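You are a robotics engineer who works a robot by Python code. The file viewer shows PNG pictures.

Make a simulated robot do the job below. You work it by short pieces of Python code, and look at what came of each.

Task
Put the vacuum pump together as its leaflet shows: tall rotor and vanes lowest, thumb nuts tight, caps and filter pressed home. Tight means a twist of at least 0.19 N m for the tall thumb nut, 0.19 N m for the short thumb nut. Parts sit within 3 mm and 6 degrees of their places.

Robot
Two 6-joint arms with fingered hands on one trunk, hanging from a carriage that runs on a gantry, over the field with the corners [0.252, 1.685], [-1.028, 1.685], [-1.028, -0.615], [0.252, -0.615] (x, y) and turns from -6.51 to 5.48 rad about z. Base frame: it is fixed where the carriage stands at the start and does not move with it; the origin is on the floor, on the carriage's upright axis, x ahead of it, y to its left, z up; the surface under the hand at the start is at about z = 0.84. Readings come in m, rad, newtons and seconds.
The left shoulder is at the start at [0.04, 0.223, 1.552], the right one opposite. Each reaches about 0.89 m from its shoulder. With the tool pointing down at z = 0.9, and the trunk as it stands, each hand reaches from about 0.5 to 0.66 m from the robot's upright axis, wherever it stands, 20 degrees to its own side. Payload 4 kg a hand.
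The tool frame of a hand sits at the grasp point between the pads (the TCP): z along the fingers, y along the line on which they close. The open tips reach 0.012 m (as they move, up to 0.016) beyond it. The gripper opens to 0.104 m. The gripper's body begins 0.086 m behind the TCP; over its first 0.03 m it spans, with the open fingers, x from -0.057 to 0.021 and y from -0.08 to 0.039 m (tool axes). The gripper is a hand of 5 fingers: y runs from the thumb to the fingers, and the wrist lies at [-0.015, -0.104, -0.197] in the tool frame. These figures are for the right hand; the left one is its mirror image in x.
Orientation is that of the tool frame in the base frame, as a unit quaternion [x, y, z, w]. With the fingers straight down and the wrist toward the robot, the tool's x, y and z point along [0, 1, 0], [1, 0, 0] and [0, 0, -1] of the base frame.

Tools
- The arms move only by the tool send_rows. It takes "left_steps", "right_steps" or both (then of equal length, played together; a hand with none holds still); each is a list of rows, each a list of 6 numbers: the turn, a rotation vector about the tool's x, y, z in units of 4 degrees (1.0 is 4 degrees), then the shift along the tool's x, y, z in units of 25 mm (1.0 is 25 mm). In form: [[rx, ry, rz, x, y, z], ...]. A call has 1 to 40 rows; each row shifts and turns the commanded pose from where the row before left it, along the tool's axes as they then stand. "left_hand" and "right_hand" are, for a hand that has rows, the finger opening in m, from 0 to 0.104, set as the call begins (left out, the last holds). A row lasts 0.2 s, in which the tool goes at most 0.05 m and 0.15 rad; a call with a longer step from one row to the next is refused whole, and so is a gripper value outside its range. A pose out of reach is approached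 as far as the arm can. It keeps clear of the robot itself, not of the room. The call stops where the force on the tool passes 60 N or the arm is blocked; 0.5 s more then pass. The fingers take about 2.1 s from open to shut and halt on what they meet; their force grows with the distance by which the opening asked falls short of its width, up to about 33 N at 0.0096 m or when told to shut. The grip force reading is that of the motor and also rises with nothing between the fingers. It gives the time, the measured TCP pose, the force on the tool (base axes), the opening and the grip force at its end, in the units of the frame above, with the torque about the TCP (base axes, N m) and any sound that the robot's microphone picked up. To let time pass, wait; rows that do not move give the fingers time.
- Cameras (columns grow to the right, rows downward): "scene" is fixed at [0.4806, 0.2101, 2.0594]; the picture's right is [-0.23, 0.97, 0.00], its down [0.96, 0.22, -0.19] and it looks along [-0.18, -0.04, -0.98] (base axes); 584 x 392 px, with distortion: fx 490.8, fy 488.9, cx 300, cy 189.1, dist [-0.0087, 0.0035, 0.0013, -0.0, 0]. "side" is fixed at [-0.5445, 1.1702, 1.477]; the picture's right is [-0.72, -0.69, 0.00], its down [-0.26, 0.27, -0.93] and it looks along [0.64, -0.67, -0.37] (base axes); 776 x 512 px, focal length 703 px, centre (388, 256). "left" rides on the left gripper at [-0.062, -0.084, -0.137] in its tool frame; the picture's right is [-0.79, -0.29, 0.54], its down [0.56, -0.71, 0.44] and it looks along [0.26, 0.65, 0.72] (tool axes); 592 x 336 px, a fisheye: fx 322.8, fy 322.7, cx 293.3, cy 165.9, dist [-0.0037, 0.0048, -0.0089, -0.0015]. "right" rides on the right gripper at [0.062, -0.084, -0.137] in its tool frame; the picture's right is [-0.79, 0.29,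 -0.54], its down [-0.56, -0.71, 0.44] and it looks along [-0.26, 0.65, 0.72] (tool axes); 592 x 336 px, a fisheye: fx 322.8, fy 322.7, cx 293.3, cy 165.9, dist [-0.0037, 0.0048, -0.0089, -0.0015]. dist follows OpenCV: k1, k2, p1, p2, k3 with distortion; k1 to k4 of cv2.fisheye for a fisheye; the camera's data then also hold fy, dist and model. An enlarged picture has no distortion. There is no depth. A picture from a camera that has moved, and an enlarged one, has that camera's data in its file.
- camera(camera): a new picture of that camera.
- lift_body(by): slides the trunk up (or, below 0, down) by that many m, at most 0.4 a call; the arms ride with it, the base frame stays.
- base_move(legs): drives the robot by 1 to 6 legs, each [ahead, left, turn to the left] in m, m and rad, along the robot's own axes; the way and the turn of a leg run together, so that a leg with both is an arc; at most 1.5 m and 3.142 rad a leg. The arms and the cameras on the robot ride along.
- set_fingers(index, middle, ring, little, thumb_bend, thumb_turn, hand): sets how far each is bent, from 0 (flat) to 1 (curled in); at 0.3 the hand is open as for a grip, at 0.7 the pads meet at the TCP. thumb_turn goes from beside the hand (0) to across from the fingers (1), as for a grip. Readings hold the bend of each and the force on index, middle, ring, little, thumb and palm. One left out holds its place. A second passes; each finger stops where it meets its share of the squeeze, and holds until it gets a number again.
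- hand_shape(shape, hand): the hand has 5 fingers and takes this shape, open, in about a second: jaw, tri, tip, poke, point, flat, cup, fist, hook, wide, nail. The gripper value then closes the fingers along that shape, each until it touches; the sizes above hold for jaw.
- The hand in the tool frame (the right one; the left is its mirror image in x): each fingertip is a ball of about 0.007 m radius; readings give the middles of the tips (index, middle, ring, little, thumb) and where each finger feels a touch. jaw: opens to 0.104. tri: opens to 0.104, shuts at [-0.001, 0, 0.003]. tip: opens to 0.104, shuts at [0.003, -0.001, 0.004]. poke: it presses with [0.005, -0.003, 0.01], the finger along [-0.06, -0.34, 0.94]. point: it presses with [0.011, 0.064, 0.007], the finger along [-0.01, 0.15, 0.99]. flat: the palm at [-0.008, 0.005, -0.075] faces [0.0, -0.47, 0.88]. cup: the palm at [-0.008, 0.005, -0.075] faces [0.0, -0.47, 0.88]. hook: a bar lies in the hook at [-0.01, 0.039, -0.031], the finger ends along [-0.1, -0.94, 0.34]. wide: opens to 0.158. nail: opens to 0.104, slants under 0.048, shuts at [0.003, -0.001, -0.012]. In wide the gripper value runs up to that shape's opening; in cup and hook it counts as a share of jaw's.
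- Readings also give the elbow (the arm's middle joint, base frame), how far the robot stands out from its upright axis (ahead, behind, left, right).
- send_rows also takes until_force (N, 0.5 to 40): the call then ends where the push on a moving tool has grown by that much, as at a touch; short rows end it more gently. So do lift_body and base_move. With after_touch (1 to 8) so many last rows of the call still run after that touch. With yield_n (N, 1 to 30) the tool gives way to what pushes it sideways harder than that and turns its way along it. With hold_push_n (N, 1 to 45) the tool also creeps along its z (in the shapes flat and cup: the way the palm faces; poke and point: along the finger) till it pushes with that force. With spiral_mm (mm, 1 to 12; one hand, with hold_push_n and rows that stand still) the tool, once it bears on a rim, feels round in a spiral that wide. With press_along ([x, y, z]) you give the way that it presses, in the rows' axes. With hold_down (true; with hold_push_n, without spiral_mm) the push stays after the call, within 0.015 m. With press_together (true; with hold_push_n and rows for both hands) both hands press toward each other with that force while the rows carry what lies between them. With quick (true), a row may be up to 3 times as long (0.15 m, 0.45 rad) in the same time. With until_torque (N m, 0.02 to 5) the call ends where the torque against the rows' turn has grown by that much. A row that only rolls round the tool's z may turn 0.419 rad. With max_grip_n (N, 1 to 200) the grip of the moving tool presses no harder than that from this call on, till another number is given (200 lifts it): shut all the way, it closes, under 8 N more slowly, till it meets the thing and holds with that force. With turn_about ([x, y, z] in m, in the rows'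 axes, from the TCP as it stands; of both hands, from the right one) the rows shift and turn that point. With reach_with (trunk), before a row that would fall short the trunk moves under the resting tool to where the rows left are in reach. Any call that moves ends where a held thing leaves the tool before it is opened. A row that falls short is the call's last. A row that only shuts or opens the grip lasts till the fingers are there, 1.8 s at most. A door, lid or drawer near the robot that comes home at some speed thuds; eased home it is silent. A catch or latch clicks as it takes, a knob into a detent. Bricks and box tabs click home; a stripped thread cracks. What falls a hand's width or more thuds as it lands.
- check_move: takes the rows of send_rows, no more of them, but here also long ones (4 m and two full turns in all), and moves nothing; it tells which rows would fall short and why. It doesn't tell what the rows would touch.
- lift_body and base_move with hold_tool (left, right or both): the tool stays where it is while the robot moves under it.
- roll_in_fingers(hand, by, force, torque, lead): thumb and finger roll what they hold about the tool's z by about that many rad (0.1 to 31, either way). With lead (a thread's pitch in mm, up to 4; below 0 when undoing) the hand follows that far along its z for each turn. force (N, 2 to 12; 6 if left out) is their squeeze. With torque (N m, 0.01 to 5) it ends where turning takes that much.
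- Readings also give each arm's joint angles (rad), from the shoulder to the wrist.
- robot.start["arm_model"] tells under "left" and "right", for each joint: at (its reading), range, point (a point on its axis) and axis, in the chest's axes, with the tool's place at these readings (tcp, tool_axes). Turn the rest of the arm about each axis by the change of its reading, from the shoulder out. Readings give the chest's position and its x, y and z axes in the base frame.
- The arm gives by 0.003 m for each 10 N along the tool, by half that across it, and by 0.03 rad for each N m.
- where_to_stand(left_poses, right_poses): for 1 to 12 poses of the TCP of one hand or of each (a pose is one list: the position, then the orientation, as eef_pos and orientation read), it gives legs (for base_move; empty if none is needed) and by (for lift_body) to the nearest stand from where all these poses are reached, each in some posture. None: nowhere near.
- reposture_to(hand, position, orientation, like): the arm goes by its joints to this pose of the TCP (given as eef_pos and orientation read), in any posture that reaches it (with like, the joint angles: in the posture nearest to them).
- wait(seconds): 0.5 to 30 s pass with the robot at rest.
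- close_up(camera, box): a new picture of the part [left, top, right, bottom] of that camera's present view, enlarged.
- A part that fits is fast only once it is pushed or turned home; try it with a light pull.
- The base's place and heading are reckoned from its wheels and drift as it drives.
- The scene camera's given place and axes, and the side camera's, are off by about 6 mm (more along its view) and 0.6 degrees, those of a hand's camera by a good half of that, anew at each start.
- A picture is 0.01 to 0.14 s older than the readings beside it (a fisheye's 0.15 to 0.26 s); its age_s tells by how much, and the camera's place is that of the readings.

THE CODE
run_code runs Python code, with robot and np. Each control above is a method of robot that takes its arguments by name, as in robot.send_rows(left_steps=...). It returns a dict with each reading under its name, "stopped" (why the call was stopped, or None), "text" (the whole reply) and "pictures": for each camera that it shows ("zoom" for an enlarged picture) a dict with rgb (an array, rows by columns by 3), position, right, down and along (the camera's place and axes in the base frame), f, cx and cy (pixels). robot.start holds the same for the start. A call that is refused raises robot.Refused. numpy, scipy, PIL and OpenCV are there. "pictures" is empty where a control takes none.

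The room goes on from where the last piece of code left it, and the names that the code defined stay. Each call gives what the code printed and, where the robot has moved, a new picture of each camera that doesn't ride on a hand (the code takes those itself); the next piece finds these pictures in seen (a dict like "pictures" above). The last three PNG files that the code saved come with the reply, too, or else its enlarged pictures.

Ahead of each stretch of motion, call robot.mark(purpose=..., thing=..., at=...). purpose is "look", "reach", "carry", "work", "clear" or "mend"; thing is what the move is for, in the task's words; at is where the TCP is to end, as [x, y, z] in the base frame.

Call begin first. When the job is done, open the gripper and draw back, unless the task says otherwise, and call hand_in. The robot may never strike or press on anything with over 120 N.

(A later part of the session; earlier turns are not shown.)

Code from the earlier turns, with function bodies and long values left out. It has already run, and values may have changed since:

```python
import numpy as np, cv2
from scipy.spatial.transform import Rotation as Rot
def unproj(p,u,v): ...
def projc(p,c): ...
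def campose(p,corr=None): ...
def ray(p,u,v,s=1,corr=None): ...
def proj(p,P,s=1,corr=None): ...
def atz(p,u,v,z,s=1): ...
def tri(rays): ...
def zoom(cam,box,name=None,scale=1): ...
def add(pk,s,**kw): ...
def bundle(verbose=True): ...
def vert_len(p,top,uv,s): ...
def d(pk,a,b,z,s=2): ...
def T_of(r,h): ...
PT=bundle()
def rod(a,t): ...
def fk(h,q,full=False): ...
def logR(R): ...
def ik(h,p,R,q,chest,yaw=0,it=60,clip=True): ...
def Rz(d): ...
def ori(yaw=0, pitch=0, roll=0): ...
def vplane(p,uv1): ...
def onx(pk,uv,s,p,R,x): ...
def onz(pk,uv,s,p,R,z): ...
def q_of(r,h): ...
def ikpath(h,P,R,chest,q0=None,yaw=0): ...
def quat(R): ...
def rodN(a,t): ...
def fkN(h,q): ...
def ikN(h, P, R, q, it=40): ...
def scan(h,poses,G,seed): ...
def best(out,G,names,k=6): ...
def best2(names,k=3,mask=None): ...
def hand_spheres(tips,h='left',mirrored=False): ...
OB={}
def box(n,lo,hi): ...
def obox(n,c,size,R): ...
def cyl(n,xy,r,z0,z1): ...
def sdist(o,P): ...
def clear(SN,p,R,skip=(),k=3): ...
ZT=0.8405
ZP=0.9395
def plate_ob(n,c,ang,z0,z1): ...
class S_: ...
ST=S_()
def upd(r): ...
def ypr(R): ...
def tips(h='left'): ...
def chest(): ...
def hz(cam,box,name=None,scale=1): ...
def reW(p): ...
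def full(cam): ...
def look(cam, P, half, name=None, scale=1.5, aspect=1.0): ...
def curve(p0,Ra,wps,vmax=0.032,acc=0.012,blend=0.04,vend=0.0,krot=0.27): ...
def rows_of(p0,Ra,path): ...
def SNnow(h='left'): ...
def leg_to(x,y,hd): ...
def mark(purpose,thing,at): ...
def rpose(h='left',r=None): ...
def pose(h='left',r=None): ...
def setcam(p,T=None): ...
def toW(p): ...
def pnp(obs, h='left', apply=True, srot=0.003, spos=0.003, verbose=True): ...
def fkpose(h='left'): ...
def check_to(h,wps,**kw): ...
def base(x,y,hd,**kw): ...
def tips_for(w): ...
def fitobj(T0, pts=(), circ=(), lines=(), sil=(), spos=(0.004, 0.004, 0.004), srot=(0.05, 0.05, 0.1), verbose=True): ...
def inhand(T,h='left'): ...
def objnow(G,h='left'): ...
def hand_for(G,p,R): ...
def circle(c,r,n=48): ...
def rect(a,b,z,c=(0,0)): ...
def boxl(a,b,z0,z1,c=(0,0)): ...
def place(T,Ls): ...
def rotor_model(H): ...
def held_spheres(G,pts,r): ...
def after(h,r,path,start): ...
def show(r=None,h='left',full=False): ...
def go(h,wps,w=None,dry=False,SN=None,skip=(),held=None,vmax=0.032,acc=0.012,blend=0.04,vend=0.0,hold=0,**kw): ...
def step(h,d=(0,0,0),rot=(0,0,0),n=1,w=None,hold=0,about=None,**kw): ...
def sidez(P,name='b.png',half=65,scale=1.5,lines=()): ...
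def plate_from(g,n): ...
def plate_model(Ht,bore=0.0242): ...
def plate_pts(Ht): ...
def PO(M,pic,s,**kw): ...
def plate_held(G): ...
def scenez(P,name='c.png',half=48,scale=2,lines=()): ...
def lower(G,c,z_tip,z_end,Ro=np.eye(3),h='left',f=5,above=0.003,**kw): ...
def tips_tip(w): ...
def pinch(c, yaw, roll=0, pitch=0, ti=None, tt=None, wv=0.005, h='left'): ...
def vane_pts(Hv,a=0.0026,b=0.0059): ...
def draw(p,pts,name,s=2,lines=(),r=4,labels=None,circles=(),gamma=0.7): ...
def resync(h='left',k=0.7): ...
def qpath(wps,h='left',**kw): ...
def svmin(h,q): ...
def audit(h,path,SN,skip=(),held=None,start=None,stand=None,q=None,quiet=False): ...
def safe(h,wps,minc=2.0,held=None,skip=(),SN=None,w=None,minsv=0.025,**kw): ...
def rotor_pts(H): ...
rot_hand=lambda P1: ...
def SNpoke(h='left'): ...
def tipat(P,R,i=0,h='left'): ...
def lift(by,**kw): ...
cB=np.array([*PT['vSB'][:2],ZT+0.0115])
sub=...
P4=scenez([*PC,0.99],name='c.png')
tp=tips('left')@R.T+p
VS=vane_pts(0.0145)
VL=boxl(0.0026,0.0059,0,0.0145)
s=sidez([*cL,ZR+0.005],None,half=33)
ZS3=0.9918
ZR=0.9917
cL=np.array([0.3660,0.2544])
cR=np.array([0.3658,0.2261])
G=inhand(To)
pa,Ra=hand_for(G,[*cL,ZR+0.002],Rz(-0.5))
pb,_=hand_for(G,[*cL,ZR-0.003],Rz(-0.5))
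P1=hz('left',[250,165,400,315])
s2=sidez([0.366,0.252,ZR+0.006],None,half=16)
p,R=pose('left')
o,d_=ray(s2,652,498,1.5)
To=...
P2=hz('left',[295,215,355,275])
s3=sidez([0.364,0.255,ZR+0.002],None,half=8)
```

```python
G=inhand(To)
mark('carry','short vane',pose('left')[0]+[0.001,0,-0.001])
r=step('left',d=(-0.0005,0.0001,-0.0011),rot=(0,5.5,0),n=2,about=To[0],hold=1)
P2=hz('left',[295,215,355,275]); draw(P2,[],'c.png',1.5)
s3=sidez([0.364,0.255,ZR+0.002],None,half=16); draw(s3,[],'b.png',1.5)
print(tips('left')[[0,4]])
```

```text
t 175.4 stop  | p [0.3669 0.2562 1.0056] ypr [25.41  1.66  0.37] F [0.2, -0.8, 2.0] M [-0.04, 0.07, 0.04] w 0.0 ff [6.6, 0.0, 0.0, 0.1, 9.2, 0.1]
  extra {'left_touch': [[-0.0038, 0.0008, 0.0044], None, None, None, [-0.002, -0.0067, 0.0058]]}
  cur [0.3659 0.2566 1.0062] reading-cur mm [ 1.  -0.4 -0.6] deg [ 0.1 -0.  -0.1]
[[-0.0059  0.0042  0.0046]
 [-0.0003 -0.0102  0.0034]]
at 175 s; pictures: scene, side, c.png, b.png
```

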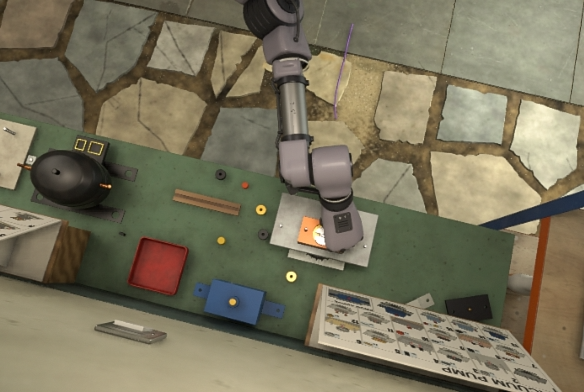

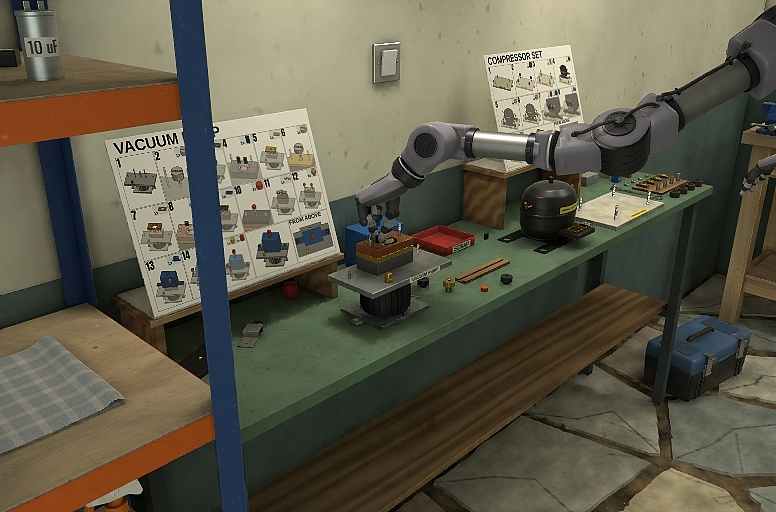

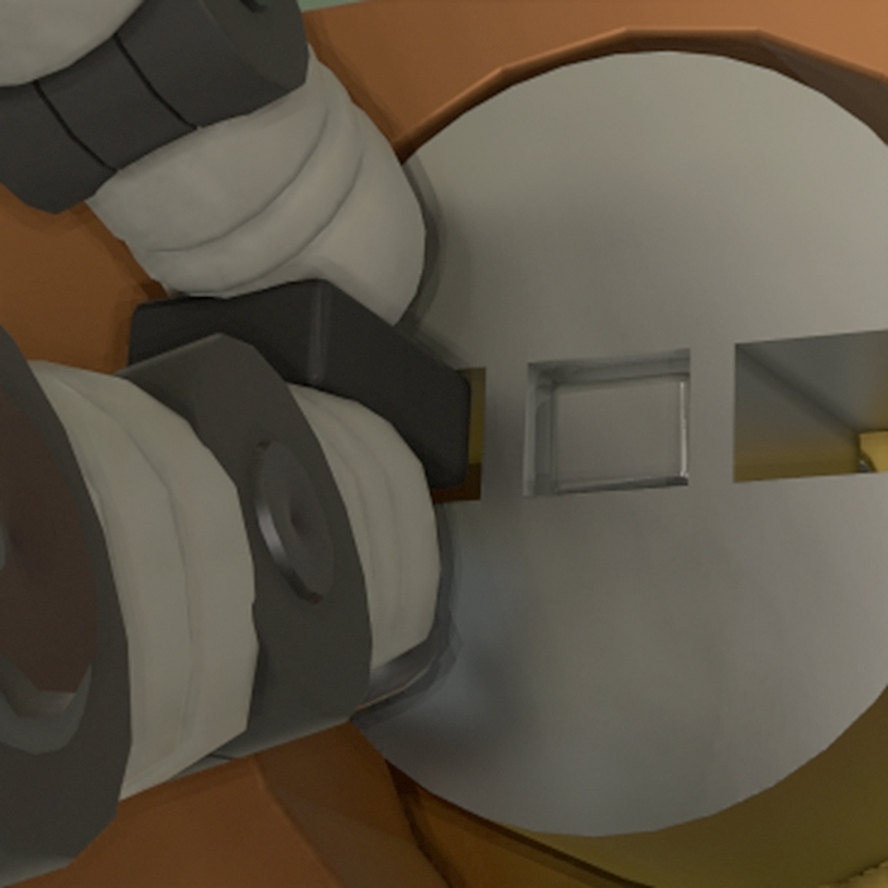

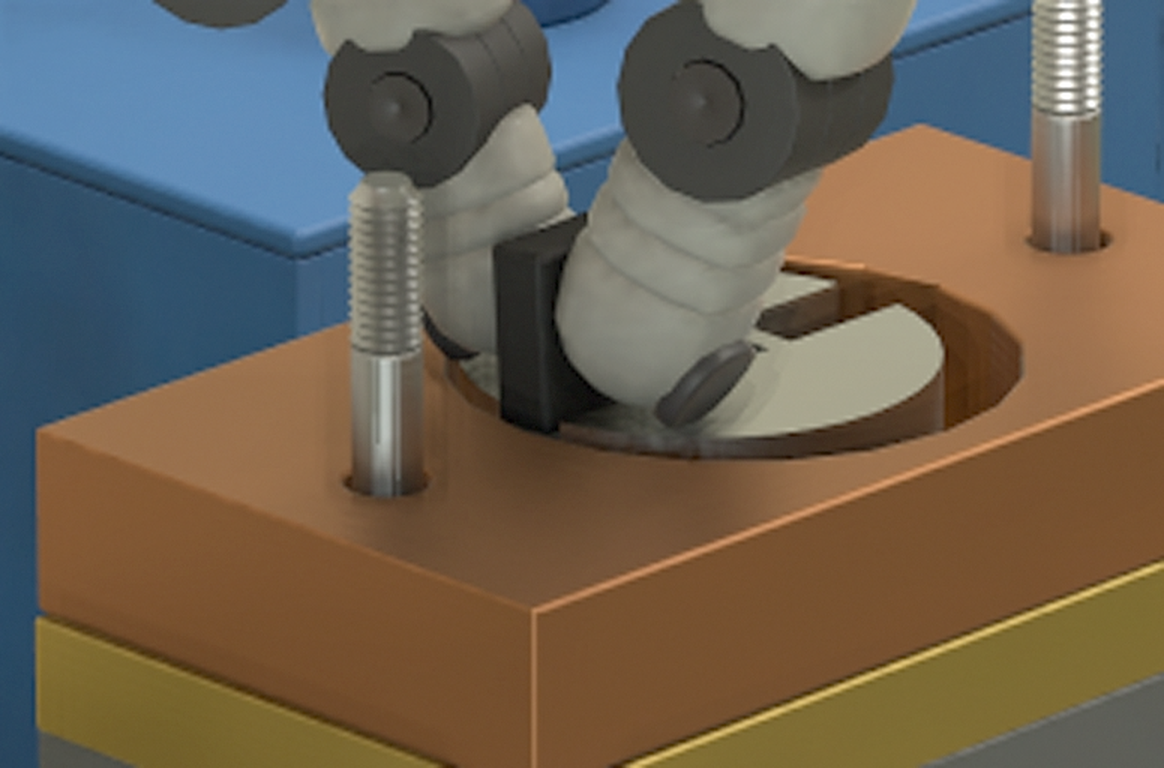

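```python
mark('clear','short vane',pose('left')[0]+[0,0,0.0005])
r=step('left',d=(0,0,0.0005),w=0.016,max_grip_n=200,hold=2)
P2=hz('left',[280,200,370,290]); draw(P2,[],'c.png',1.5)
s3=sidez([0.364,0.255,ZR+0.002],None,half=16); draw(s3,[],'b.png',1.5)
print(tips('left')[[0,4]]); print(sub['B'][0],ypr(sub['B'][1]),cB)
```

```text
t 177.3 stop  | p [0.3668 0.2564 1.0057] ypr [25.41  1.66  0.37] F [-1.1, 1.6, 1.8] M [-0.07, 0.03, -0.01] w 0.0204 ff [0.1, 0.0, 0.0, 0.0, 2.1, 0.1]
  extra {'left_mean force': [0.59, 0.57, 1.78], 'left_touch': [None, None, None, None, [-0.0036, -0.0233, 0.0115]]}
  cur [0.3659 0.2566 1.0067] reading-cur mm [ 0.9 -0.2 -1. ] deg [ 0.1 -0.  -0.1]
[[-0.0065  0.015   0.0035]
 [-0.0002 -0.0208  0.003 ]]
[ 0.464  -0.2379  0.8556] [12.384   2.4792 -1.0206] [ 0.4639 -0.2408  0.852 ]
at 177 s; pictures: scene, side, c.png, b.png
```

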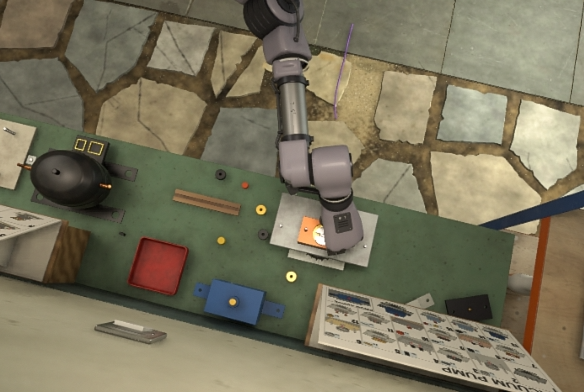

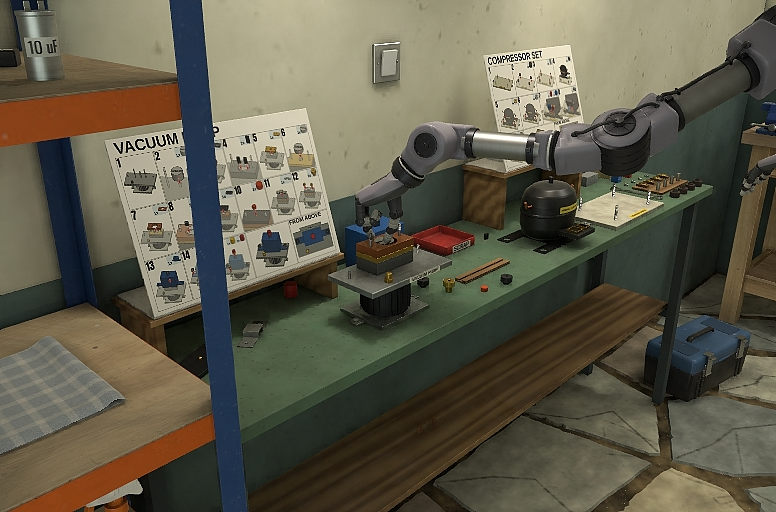

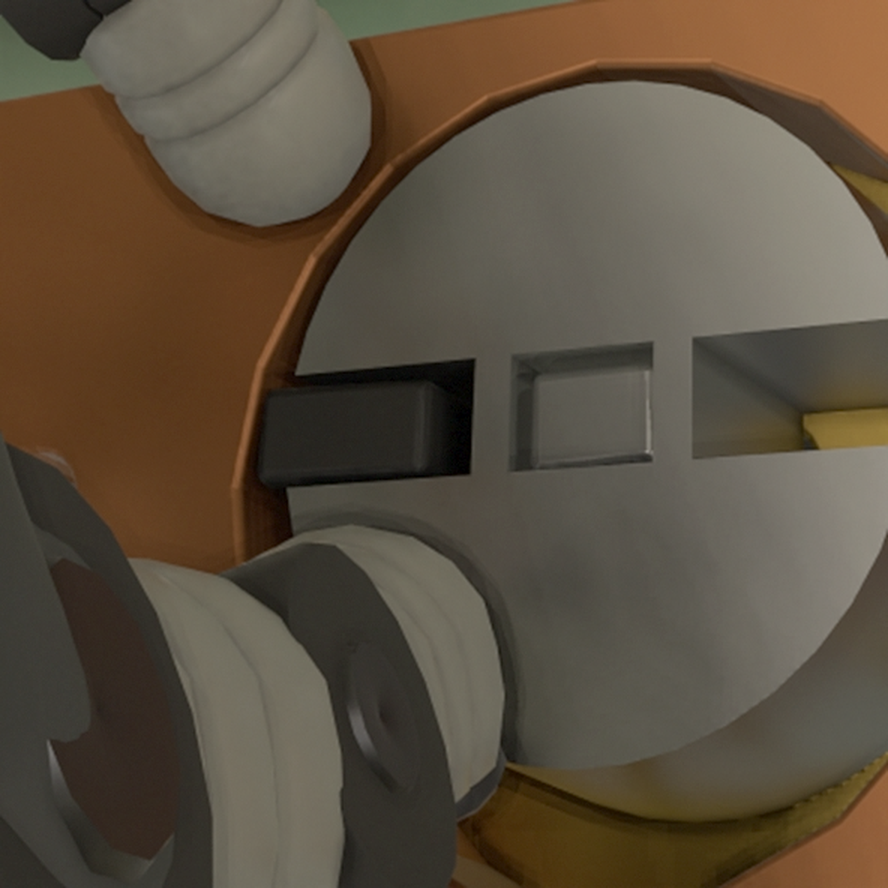

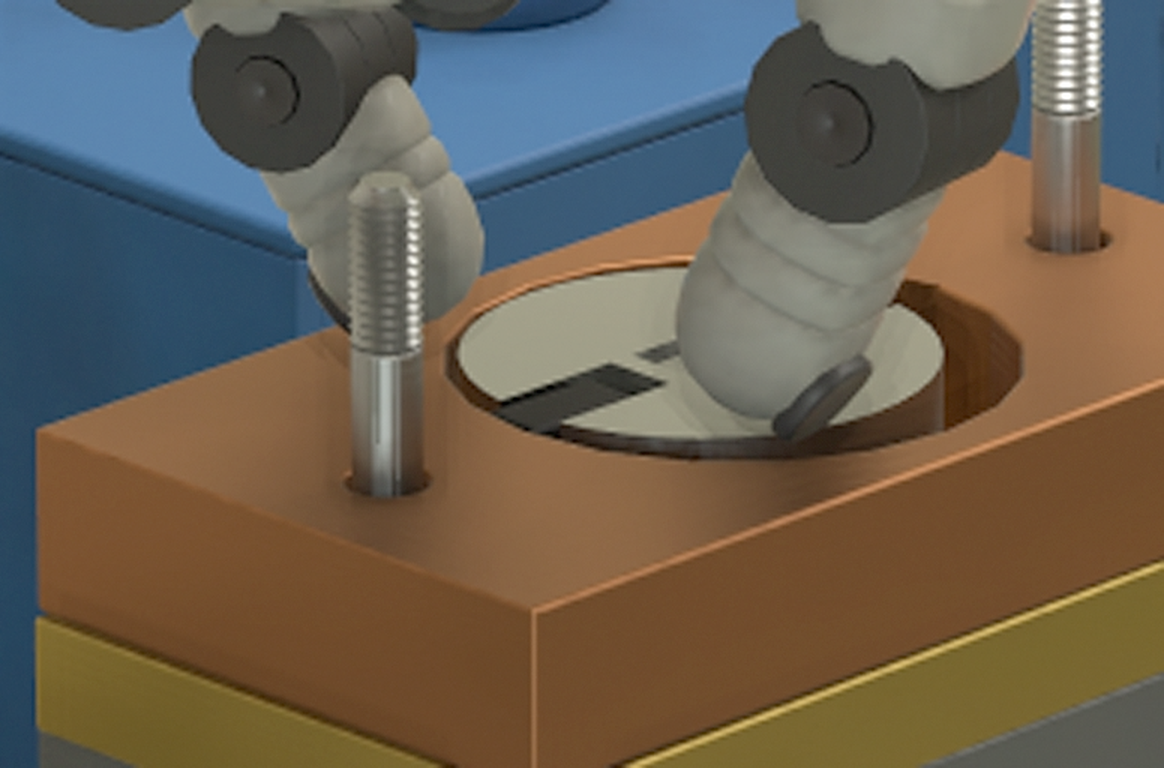

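```python
pB,RB=hand_for(G,[*PT['vSB'][:2],ZT+0.0012],Rz(-10)@rod([0,1,0],np.radians(3)))
print(pB,ypr(RB))
p0,R0_=pose('left')
ph=pB+[0,0,0.02]
Rm=Rot.from_rotvec(0.4*logR(RB@R0_.T)).as_matrix()@R0_
wps=[(p0+[0,0,0.042],R0_),([0.375,0.10,1.045],Rm),(ph+[-0.005,0.02,0.05],RB),(ph,RB)]
mark('reach','short vane',pB)
r=safe('left',wps,w=0.016,blend=[0.022,0.06,0.04],hold=2,minc=1,minsv=0.02)
P1=hz('left',[225,130,431,336]); p,R=pose('left'); tp=tips('left')@R.T+p
s=sidez(PT['vSB']+[0,0,0.01],None,half=33)
Tv=(np.r_[PT['vSB'][:2],ZT],Rz(-10))
draw(P1,[PT['vSB']],'a.png',1.5,lines=place(Tv,VL)); draw(s,[tp[0],tp[4]],'b.png',1.5,lines=place(Tv,VL))
```

```text
[ 0.4636 -0.2384  0.8567] [15.1883  4.3119 -0.9669]
rows 21 ik err 0.0000 margin 0.20 dq 0.15 sv 0.047@1 clear [(-2.7, 'pipe', 'cam', 20), (-0.3, 'studL', 'rT', 0), (6.2, 'stack', 'tT', 0), (8.3, 'compr', 'cam', 20)] arm (41.2, 'pipe', 'arm')
Traceback (most recent call last):
  File "code106", line 8, in <module>
    r=safe('left',wps,w=0.016,blend=[0.022,0.06,0.04],hold=2,minc=1,minsv=0.02)
RuntimeError: not moved: (-2.7, 'pipe', 'cam', 20) every row is in reach
at 177 s; pictures: scene, side
```

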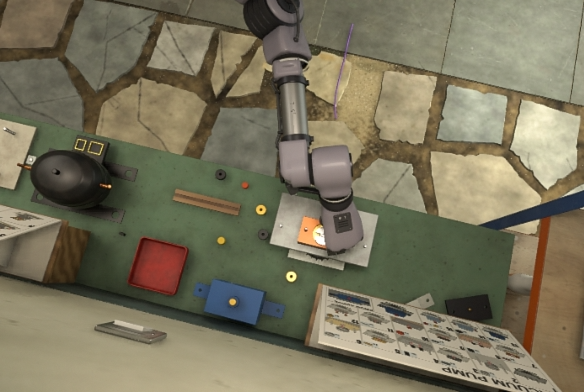

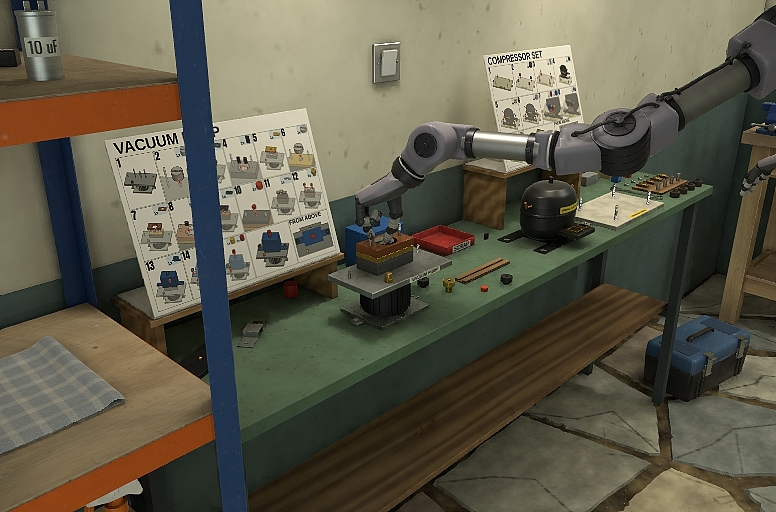

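```python
print(OB['pipe'],OB['compr'],OB['tray'])
SNt=hand_spheres(tips_tip(0.016),'left')
print(clear(SNt,*sub['B']), clear(SNt,pB,RB))
s=sidez([0.37,-0.30,0.96],None,half=70); c=scenez([0.40,-0.30,0.93],None,half=60)
def obl(n):
    o=OB[n]
    if o[0]=='b': return place((o[1],o[3]),boxl(o[2][0],o[2][1],-o[2][2],o[2][2]))
    return [circle(o[1]+[0,0,k*o[3]],o[2]) for k in(-1,1)]
draw(s,[],'b.png',1.5,lines=obl('pipe')+obl('compr')); draw(c,[],'c.png',2,lines=obl('pipe')+obl('compr')+obl('tray'))
cc=np.r_[PT['vSB'][:2],ZT+0.0125]; ax=Rz(-10)@[1,0,0]
for ro in (0,-8,-12,-16,-20):
    Q=rod(ax,np.radians(ro)); p=cc+Q@(pB-cc); R=Q@RB
    Gb=(R.T@(np.r_[PT['vSB'][:2],ZT]-p),R.T@Rz(-10))
    p2,R2=hand_for(Gb,[*cR,ZR-0.002],rod([0,1,0],np.radians(2)))
    print(ro,np.round(ypr(R),1),clear(SNt,p,R,k=4,skip=['vSB']),clear(SNt,p2,R2,k=4))
    c_,y_=chest()
    for pp,RR in((p,R),(p2+[0,0,0.04],R2)):
        q,e,m,pt=ik('left',pp,RR,q_of(ST.last,'left'),c_,y_); print('    ',q,round(e,4),round(m.min(),2),round(svmin('left',q),3))
```

```text
('b', array([ 0.38 , -0.345,  0.95 ]), array([0.01 , 0.035, 0.05 ]), array([[1., 0., 0.],
       [0., 1., 0.],
       [0., 0., 1.]])) ('c', array([ 0.375 , -0.45  ,  0.9203]), 0.1, 0.07974999999999999) ('b', array([ 0.5293, -0.1276,  0.8533]), array([0.0707, 0.0608, 0.0127]), array([[1., 0., 0.],
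       [0., 1., 0.],
       [0., 0., 1.]]))
[(-20.5, 'pipe', 'cam'), (1.3, 'vSB', 'tT'), (3.6, 'table', 'tT')] [(-22.7, 'pipe', 'cam'), (1.5, 'vSB', 'tT'), (1.9, 'compr', 'cam')]
0 [15.2  4.3 -1. ] [(-22.7, 'pipe', 'cam'), (1.9, 'compr', 'cam'), (4.2, 'table', 'tT'), (23.2, 'tray', 'r1')] [(2.6, 'stack', 'tT'), (10.1, 'studR', 't2'), (11.9, 'shaft', 'iT'), (21.1, 'studL', 'r1')]
     [ 0.4902  0.0337  0.9725 -0.3581 -0.8286  0.6315] 0.0 0.2 0.094
     [ 0.144   1.145   1.2156  0.8646 -0.9161  0.4162] 0.0 1.09 0.047
-8 [15.5  0.9 -8.2] [(-9.6, 'pipe', 'cam'), (4.8, 'table', 'tT'), (15.7, 'tray', 'r1'), (24.2, 'compr', 'cam')] [(3.2, 'stack', 'tT'), (11.7, 'shaft', 'iT'), (12.4, 'studR', 't2'), (14.2, 'studL', 'r1')]
     [ 0.4924  0.0789  1.0077 -0.1411 -0.8543  0.5713] 0.0 0.25 0.103
     [ 0.2507  1.137   1.099   1.0324 -0.9672  0.2865] 0.0 1.04 0.044
-12 [ 15.5  -0.8 -11.8] [(0.7, 'pipe', 'cam'), (5.1, 'table', 'tT'), (11.9, 'tray', 'r1'), (36.3, 'compr', 'cam')] [(3.1, 'stack', 'iT'), (10.9, 'studL', 'r1'), (11.5, 'shaft', 'iT'), (13.3, 'studR', 't2')]
     [ 0.495   0.1033  1.0167 -0.0349 -0.8648  0.5468] 0.0 0.27 0.105
     [ 0.3234  1.1244  1.0215  1.0962 -1.0064  0.215 ] 0.0 0.99 0.041
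-16 [ 15.4  -2.6 -15.4] [(5.4, 'table', 'tT'), (8.0, 'tray', 'r1'), (12.0, 'pipe', 'cam'), (48.5, 'compr', 'cam')] [(3.0, 'stack', 'iT'), (7.6, 'studL', 'r1'), (11.4, 'shaft', 'iT'), (13.7, 'studR', 'tT')]
     [ 0.4988  0.1284  1.0196  0.0705 -0.8731  0.5242] 0.0 0.3 0.104
     [ 0.4127  1.1063  0.9261  1.1414 -1.0535  0.1386] 0.0 0.89 0.037
-20 [ 15.2  -4.3 -19. ] [(4.2, 'tray', 'r1'), (5.4, 'table', 'iT'), (23.5, 'pipe', 'cam'), (60.7, 'compr', 'cam')] [(2.8, 'stack', 'iT'), (4.0, 'studL', 'r1'), (11.3, 'shaft', 'iT'), (13.7, 'studR', 'tT')]
     [ 0.504   0.1538  1.0161  0.1756 -0.8791  0.5021] 0.0 0.32 0.099
     [ 0.5279  1.0823  0.803   1.1611 -1.1069  0.0527] 0.0 0.77 0.031
at 177 s; pictures: b.png, c.png
```

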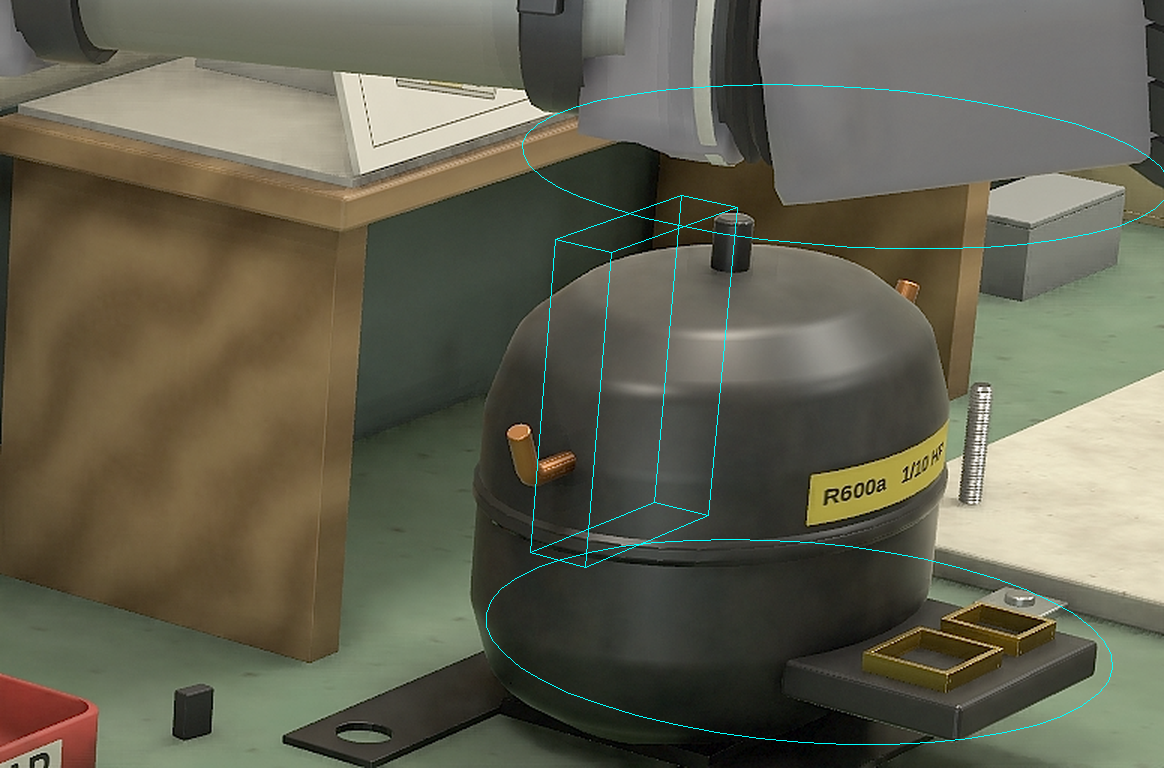

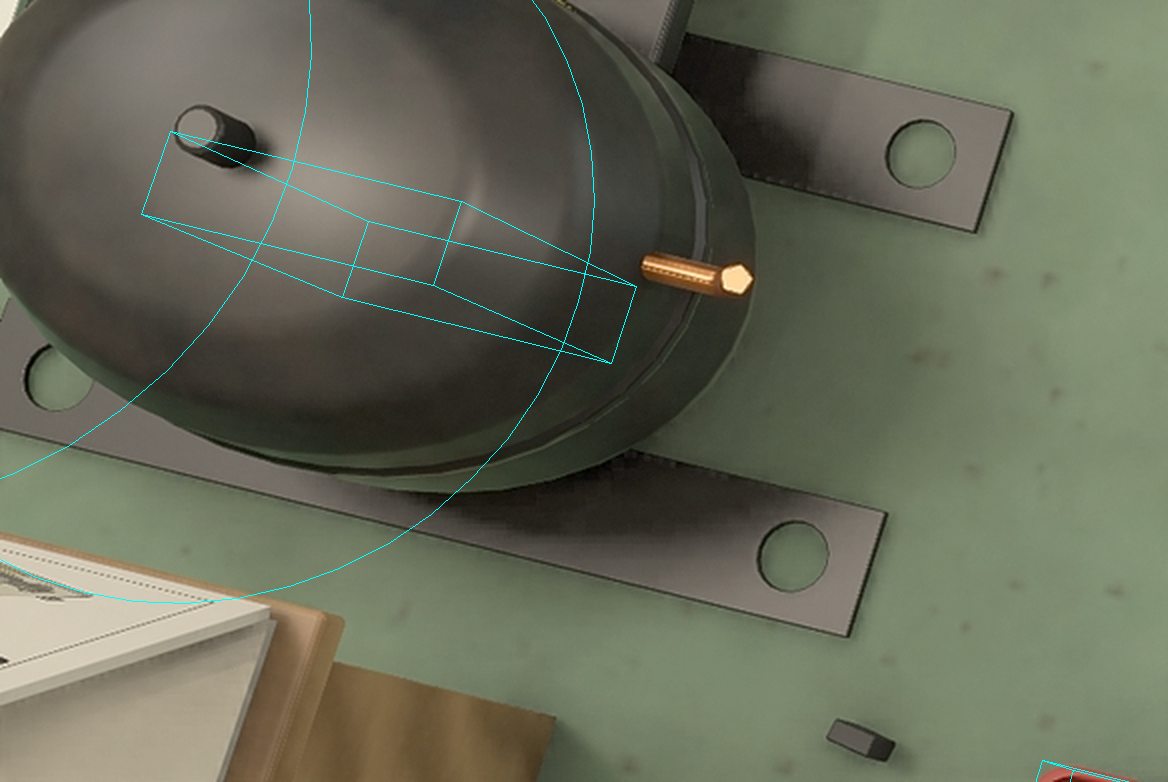

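```python
pt_,e=tri([ray(s,519,429,1.5),ray(c,737,278,2)]); print(pt_,e)
pin,e=tri([ray(s,734,217,1.5),ray(c,197,126,2)]); print(pin,e)
pb_,e=tri([ray(s,732,266,1.5),ray(c,230,143,2)]); print(pb_,e)
print(tri([ray(s,572,461,1.5),ray(c,647,264,2)]))
for n in('pipe','compr'): OB.pop(n)
cyl('pipe',pt_[:2],0.008,0.90,pt_[2]+0.002); cyl('pin',pin[:2],0.008,0.95,pin[2]+0.002)
for i,dy in enumerate((-0.025,0.025)):
    cyl('compr%d'%i,[pin[0],pin[1]+dy],0.068,ZT,pb_[2]-0.02); cyl('comprT%d'%i,[pin[0],pin[1]+dy],0.052,ZT,pb_[2])
L=sum([obl(n) for n in('pipe','pin','compr0','compr1','comprT0','comprT1')],[])
draw(s,[],'b.png',1.5,lines=L); draw(c,[PT['vSB']],'c.png',2,lines=L)
for ro in (0,-4,-8,-12):
    Q=rod(ax,np.radians(ro)); p=cc+Q@(pB-cc); R=Q@RB
    print(ro,clear(SNt,p,R,k=5,skip=['vSB']), p+R@np.array([-0.066,-0.094,-0.148]))
```

```text
[ 0.3675 -0.2627  0.9557] [np.float64(0.09), np.float64(0.09)]
[ 0.3675 -0.375   0.9987] [np.float64(0.28), np.float64(0.28)]
[ 0.3675 -0.3754  0.9828] [np.float64(0.26), np.float64(0.26)]
(array([ 0.3673, -0.2923,  0.9388]), [np.float64(0.52), np.float64(0.52)])
0 [(-5.5, 'comprT1', 'cam'), (4.2, 'table', 'tT'), (4.5, 'pipe', 'ring'), (5.7, 'comprT0', 'cam'), (14.1, 'compr1', 'ring')] [ 0.379  -0.3272  0.9983]
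-4 [(1.1, 'comprT1', 'cam'), (4.5, 'table', 'tT'), (8.5, 'pipe', 'ring'), (18.0, 'comprT0', 'cam'), (19.4, 'tray', 'r1')] [ 0.3808 -0.3169  1.0049]
-8 [(4.8, 'table', 'tT'), (7.0, 'comprT1', 'cam'), (14.1, 'pipe', 'ring'), (15.7, 'tray', 'r1'), (27.0, 'compr1', 'cam')] [ 0.3826 -0.3063  1.0108]
-12 [(5.1, 'table', 'tT'), (11.9, 'tray', 'r1'), (12.5, 'comprT1', 'cam'), (20.7, 'pipe', 'ring'), (32.1, 'compr1', 'cam')] [ 0.3846 -0.2953  1.0159]
at 177 s; pictures: b.png, c.png
```

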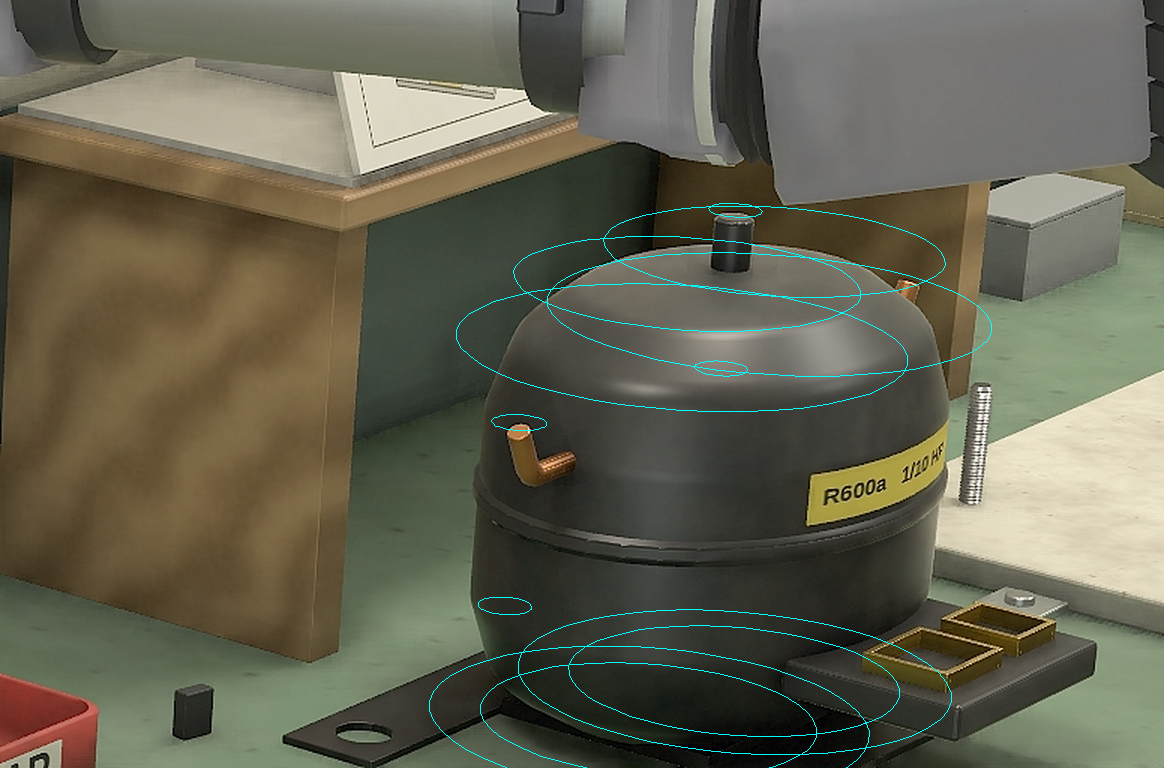

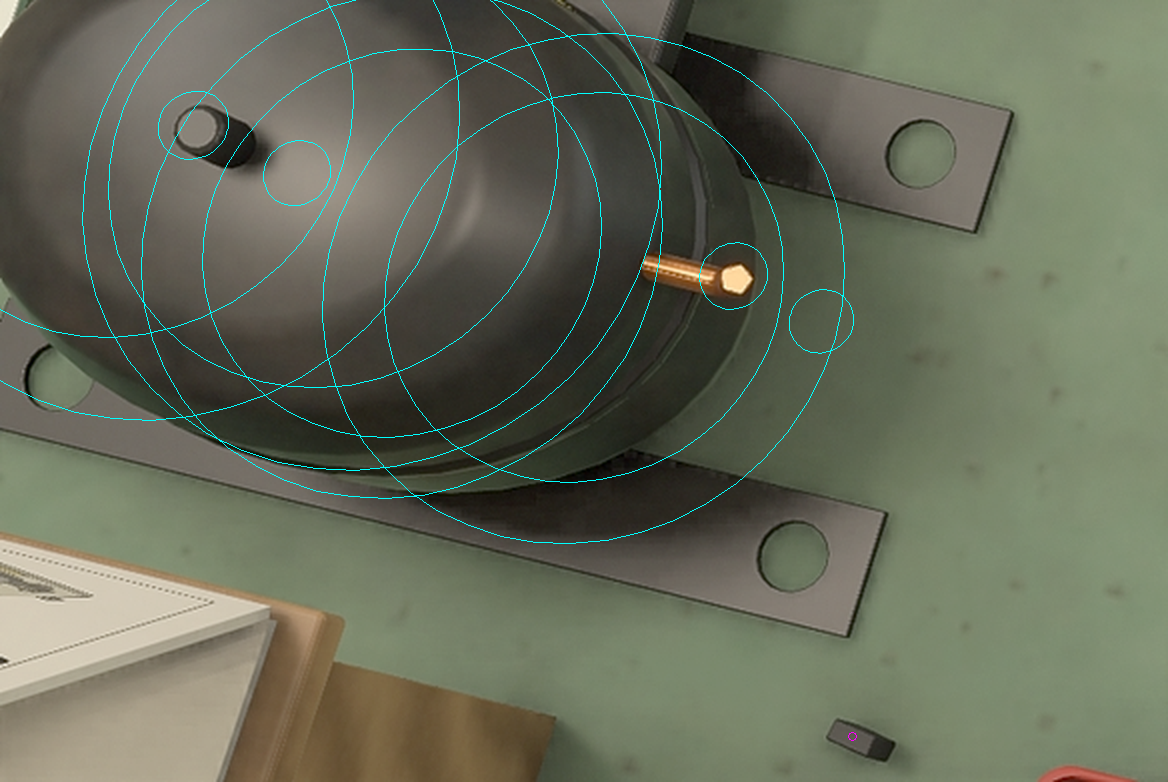

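```python
Q=rod(ax,np.radians(-11)); pB2=cc+Q@(pB-cc); RB2=Q@RB
p0,R0_=pose('left')
ph=pB2+[0,0,0.02]
Rm=Rot.from_rotvec(0.4*logR(RB2@R0_.T)).as_matrix()@R0_
wps=[(p0+[0,0,0.042],R0_),([0.385,0.10,1.045],Rm),(ph+[-0.003,0.015,0.06],RB2),(ph,RB2)]
mark('reach','short vane',pB2)
r=safe('left',wps,w=0.016,SN=SNt,blend=[0.022,0.06,0.045],hold=2,minc=3,minsv=0.02)
P1=hz('left',[225,130,431,336]); p,R=pose('left'); tp=tips('left')@R.T+p
s=sidez(PT['vSB']+[0,0,0.01],None,half=33)
Tv=(np.r_[PT['vSB'][:2],ZT],Rz(-10))
draw(P1,[PT['vSB']],'a.png',1.5,lines=place(Tv,VL)); draw(s,[tp[0],tp[4]],'b.png',1.5,lines=place(Tv,VL))
```

```text
rows 22 ik err 0.0000 margin 0.27 dq 0.12 sv 0.047@1 clear [(6.1, 'stack', 'tT', 0), (11.6, 'shaft', 'tT', 0), (13.0, 'vSB', 'tT', 21), (18.1, 'studL', 'm1', 0)] arm (68.0, 'pipe', 'arm')
t 182.2 stop  | p [ 0.4636 -0.2372  0.8735] ypr [ 15.39  -0.45 -10.59] F [-0.8, -0.8, -0.1] M [0.01, 0.01, 0.01] w 0.0171 ff [0.0, 0.0, 0.0, 0.0, 0.1, 0.1]
  extra {'left_mean force': [-0.35, -0.19, -0.37]}
  cur [ 0.4637 -0.2377  0.8762] reading-cur mm [-0.1  0.5 -2.7] deg [ 0.3   0.12 -0.14]
at 182 s; pictures: scene, side, a.png, b.png
```

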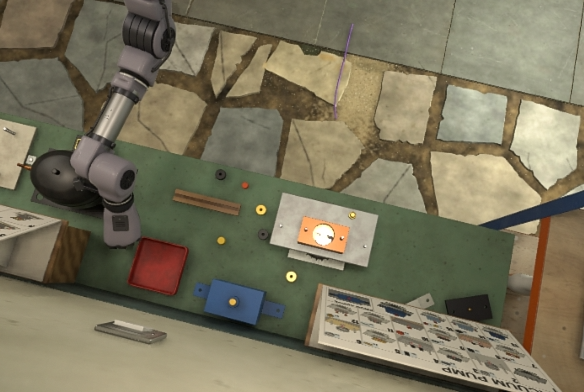

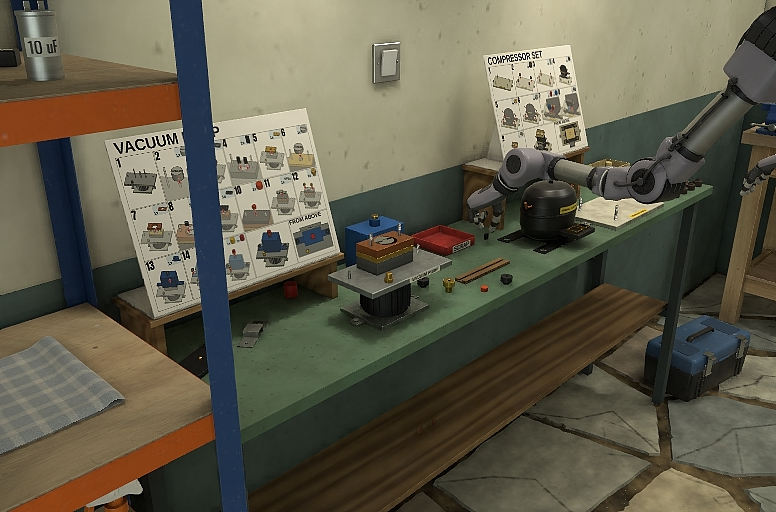

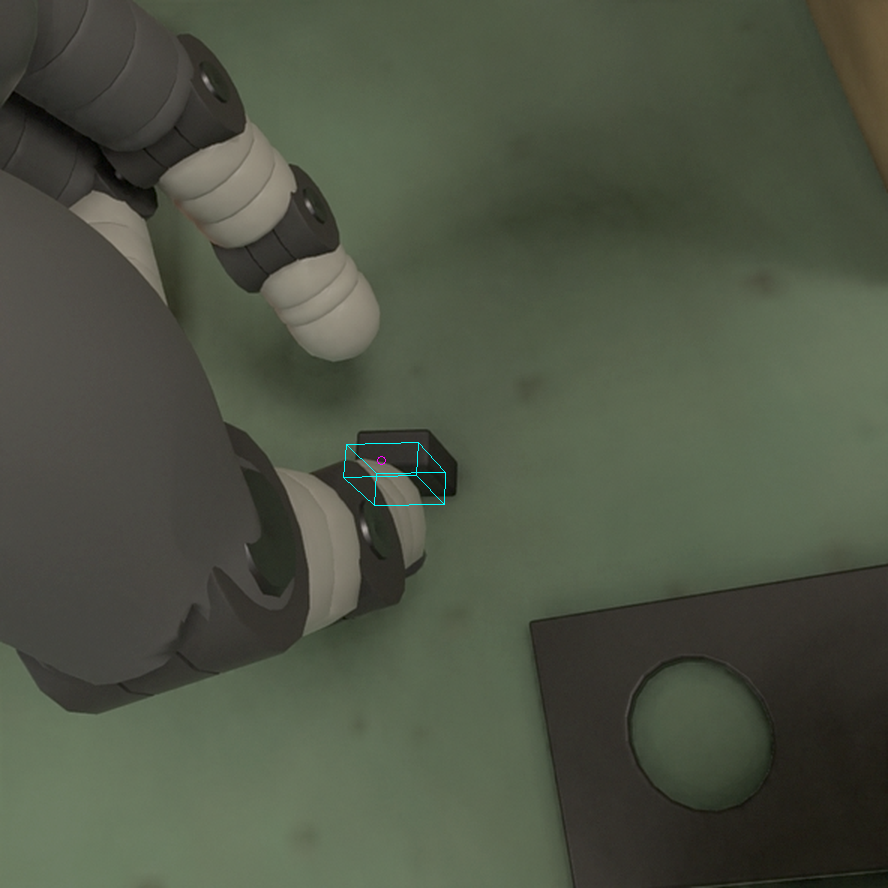

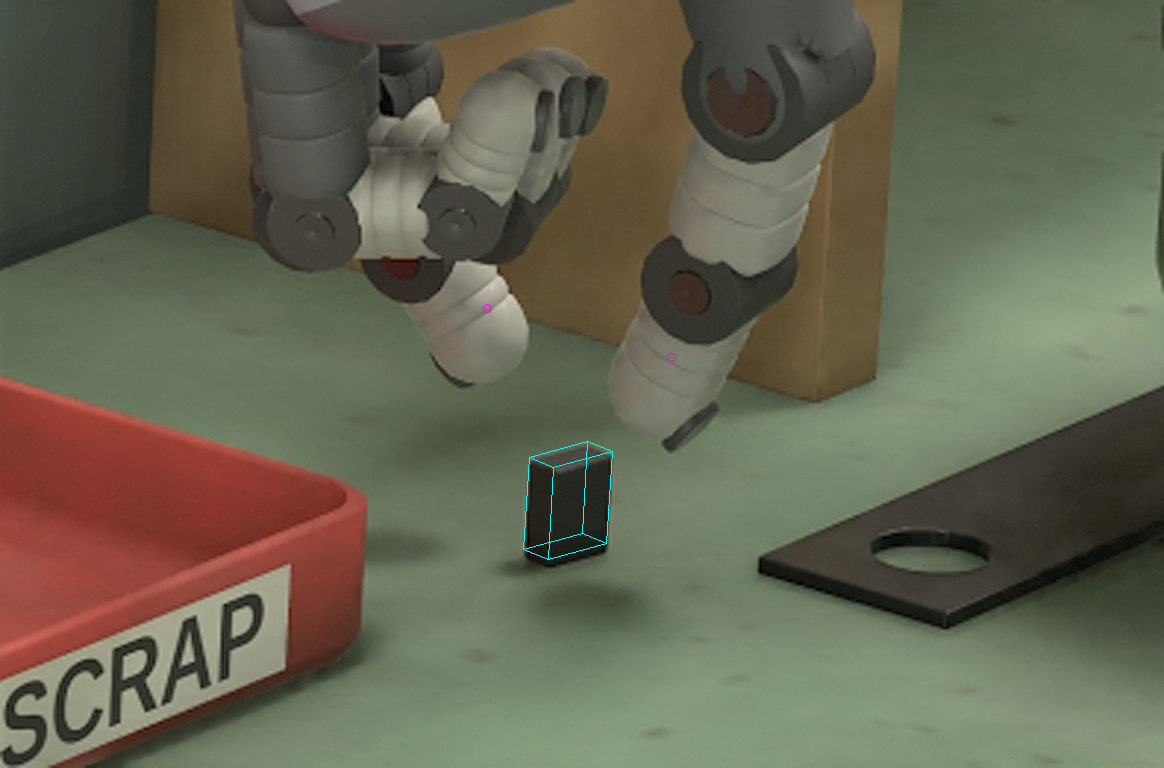

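```python
ST.cur['left']=(pose('left')[0]+[0,0,-0.003],pose('left')[1])
W=lambda k: tuple(Tv[0]+Tv[1]@np.array(VS[k]))
T=pnp([(P1,1.5,{W('BL'):(358,431),W('BR'):(430,429),W('BRb'):(458,461),W('FRb'):(457,495)})],spos=np.array([0.002,0.002,0.0005]),srot=0.002)
p,R=pose('left'); tp=tips('left')@R.T+p
draw(P1,[PT['vSB']],'a.png',1.5,lines=place(Tv,VL)); draw(s,[tp[0],tp[4]],'b.png',1.5,lines=place(Tv,VL))
```

```text
pnp shift mm [-0.35  2.93  0.02] deg [ 0.   -0.01  0.  ] vs reading [-0.2  2.4 -0.3] [-0.3  -0.13  0.14] [((np.float64(0.4674774326751148), np.float64(-0.23542579647343403), np.float64(0.855)), 0.18), ((np.float64(0.46542838417864507), np.float64(-0.2470465279589781), np.float64(0.855)), 0.15), ((np.float64(0.46542838417864507), np.float64(-0.2470465279589781), np.float64(0.8405)), 0.03), ((np.float64(0.4603073838629816), np.float64(-0.24614355743511007), np.float64(0.8405)), 0.22)]
at 182 s; pictures: a.png, b.png
```

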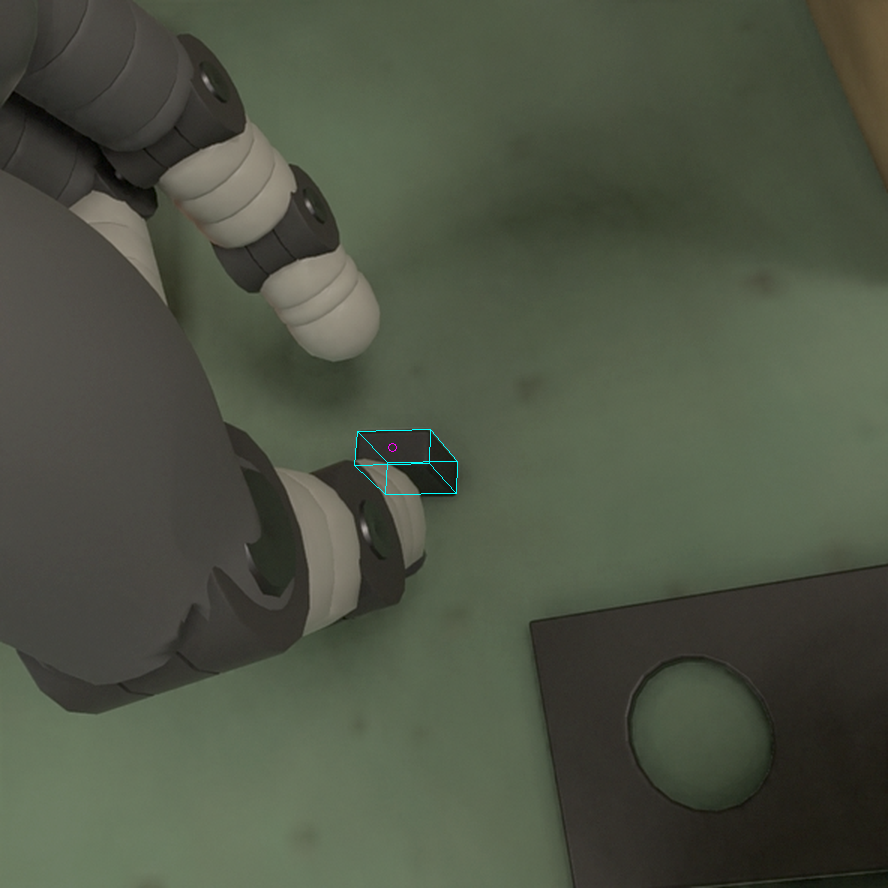

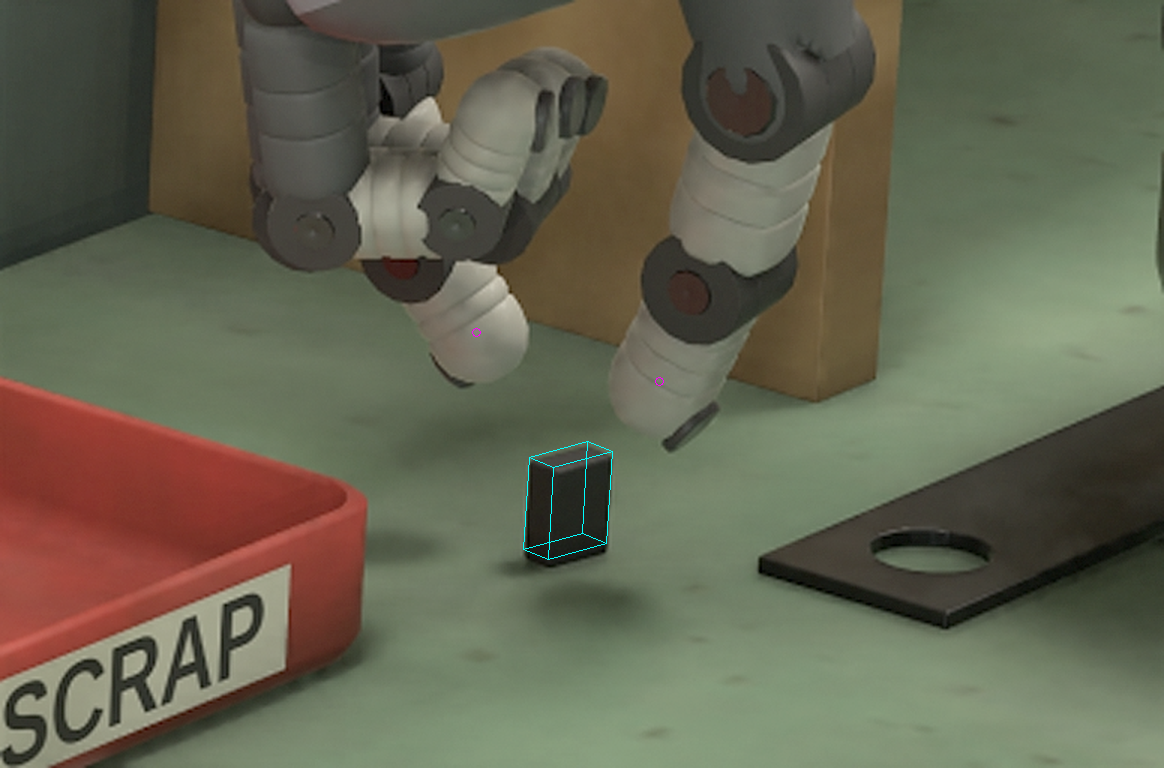

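```python
go('left',[(pB2+[0,0.0003,0.004],RB2),(pB2+[0,0.0003,0],RB2)],vmax=0.01,acc=0.006,hold=1)
step('left',w=0.0,max_grip_n=6,hold=3)
P1=hz('left',[250,165,400,315]); s=sidez(PT['vSB']+[0,0,0.003],None,half=25)
draw(P1,[],'a.png',1.5,lines=place(Tv,VL)); draw(s,[],'b.png',1.5,lines=place(Tv,VL))
```

```text
t 183.3 stop  | p [ 0.4633 -0.2405  0.8578] ypr [ 15.3   -0.44 -10.58] F [0.0, 0.0, -1.1] M [-0.01, -0.02, 0.01] w 0.0171 ff [0.0, 0.0, 0.0, 0.1, 0.0, 0.0]
  cur [ 0.4637 -0.2374  0.8562] reading-cur mm [-0.4 -3.1  1.6] deg [ 0.31  0.12 -0.23]
t 185.4 stop  | p [ 0.4633 -0.2402  0.8579] ypr [ 15.39  -0.45 -10.59] F [1.0, 0.0, 0.0] M [-0.01, 0.0, 0.0] w 0.0006 ff [6.1, 0.0, 0.0, 0.0, 6.0, 0.0]
  extra {'left_mean force': [-0.06, 0.0, 0.11], 'left_touch': [[-0.0044, 0.0045, 0.0028], None, None, None, [-0.0014, -0.0016, 0.0039]]}
  cur [ 0.4637 -0.2374  0.8562] reading-cur mm [-0.4 -2.8  1.7] deg [ 0.3   0.12 -0.14]
at 185 s; pictures: scene, side, a.png, b.png
```

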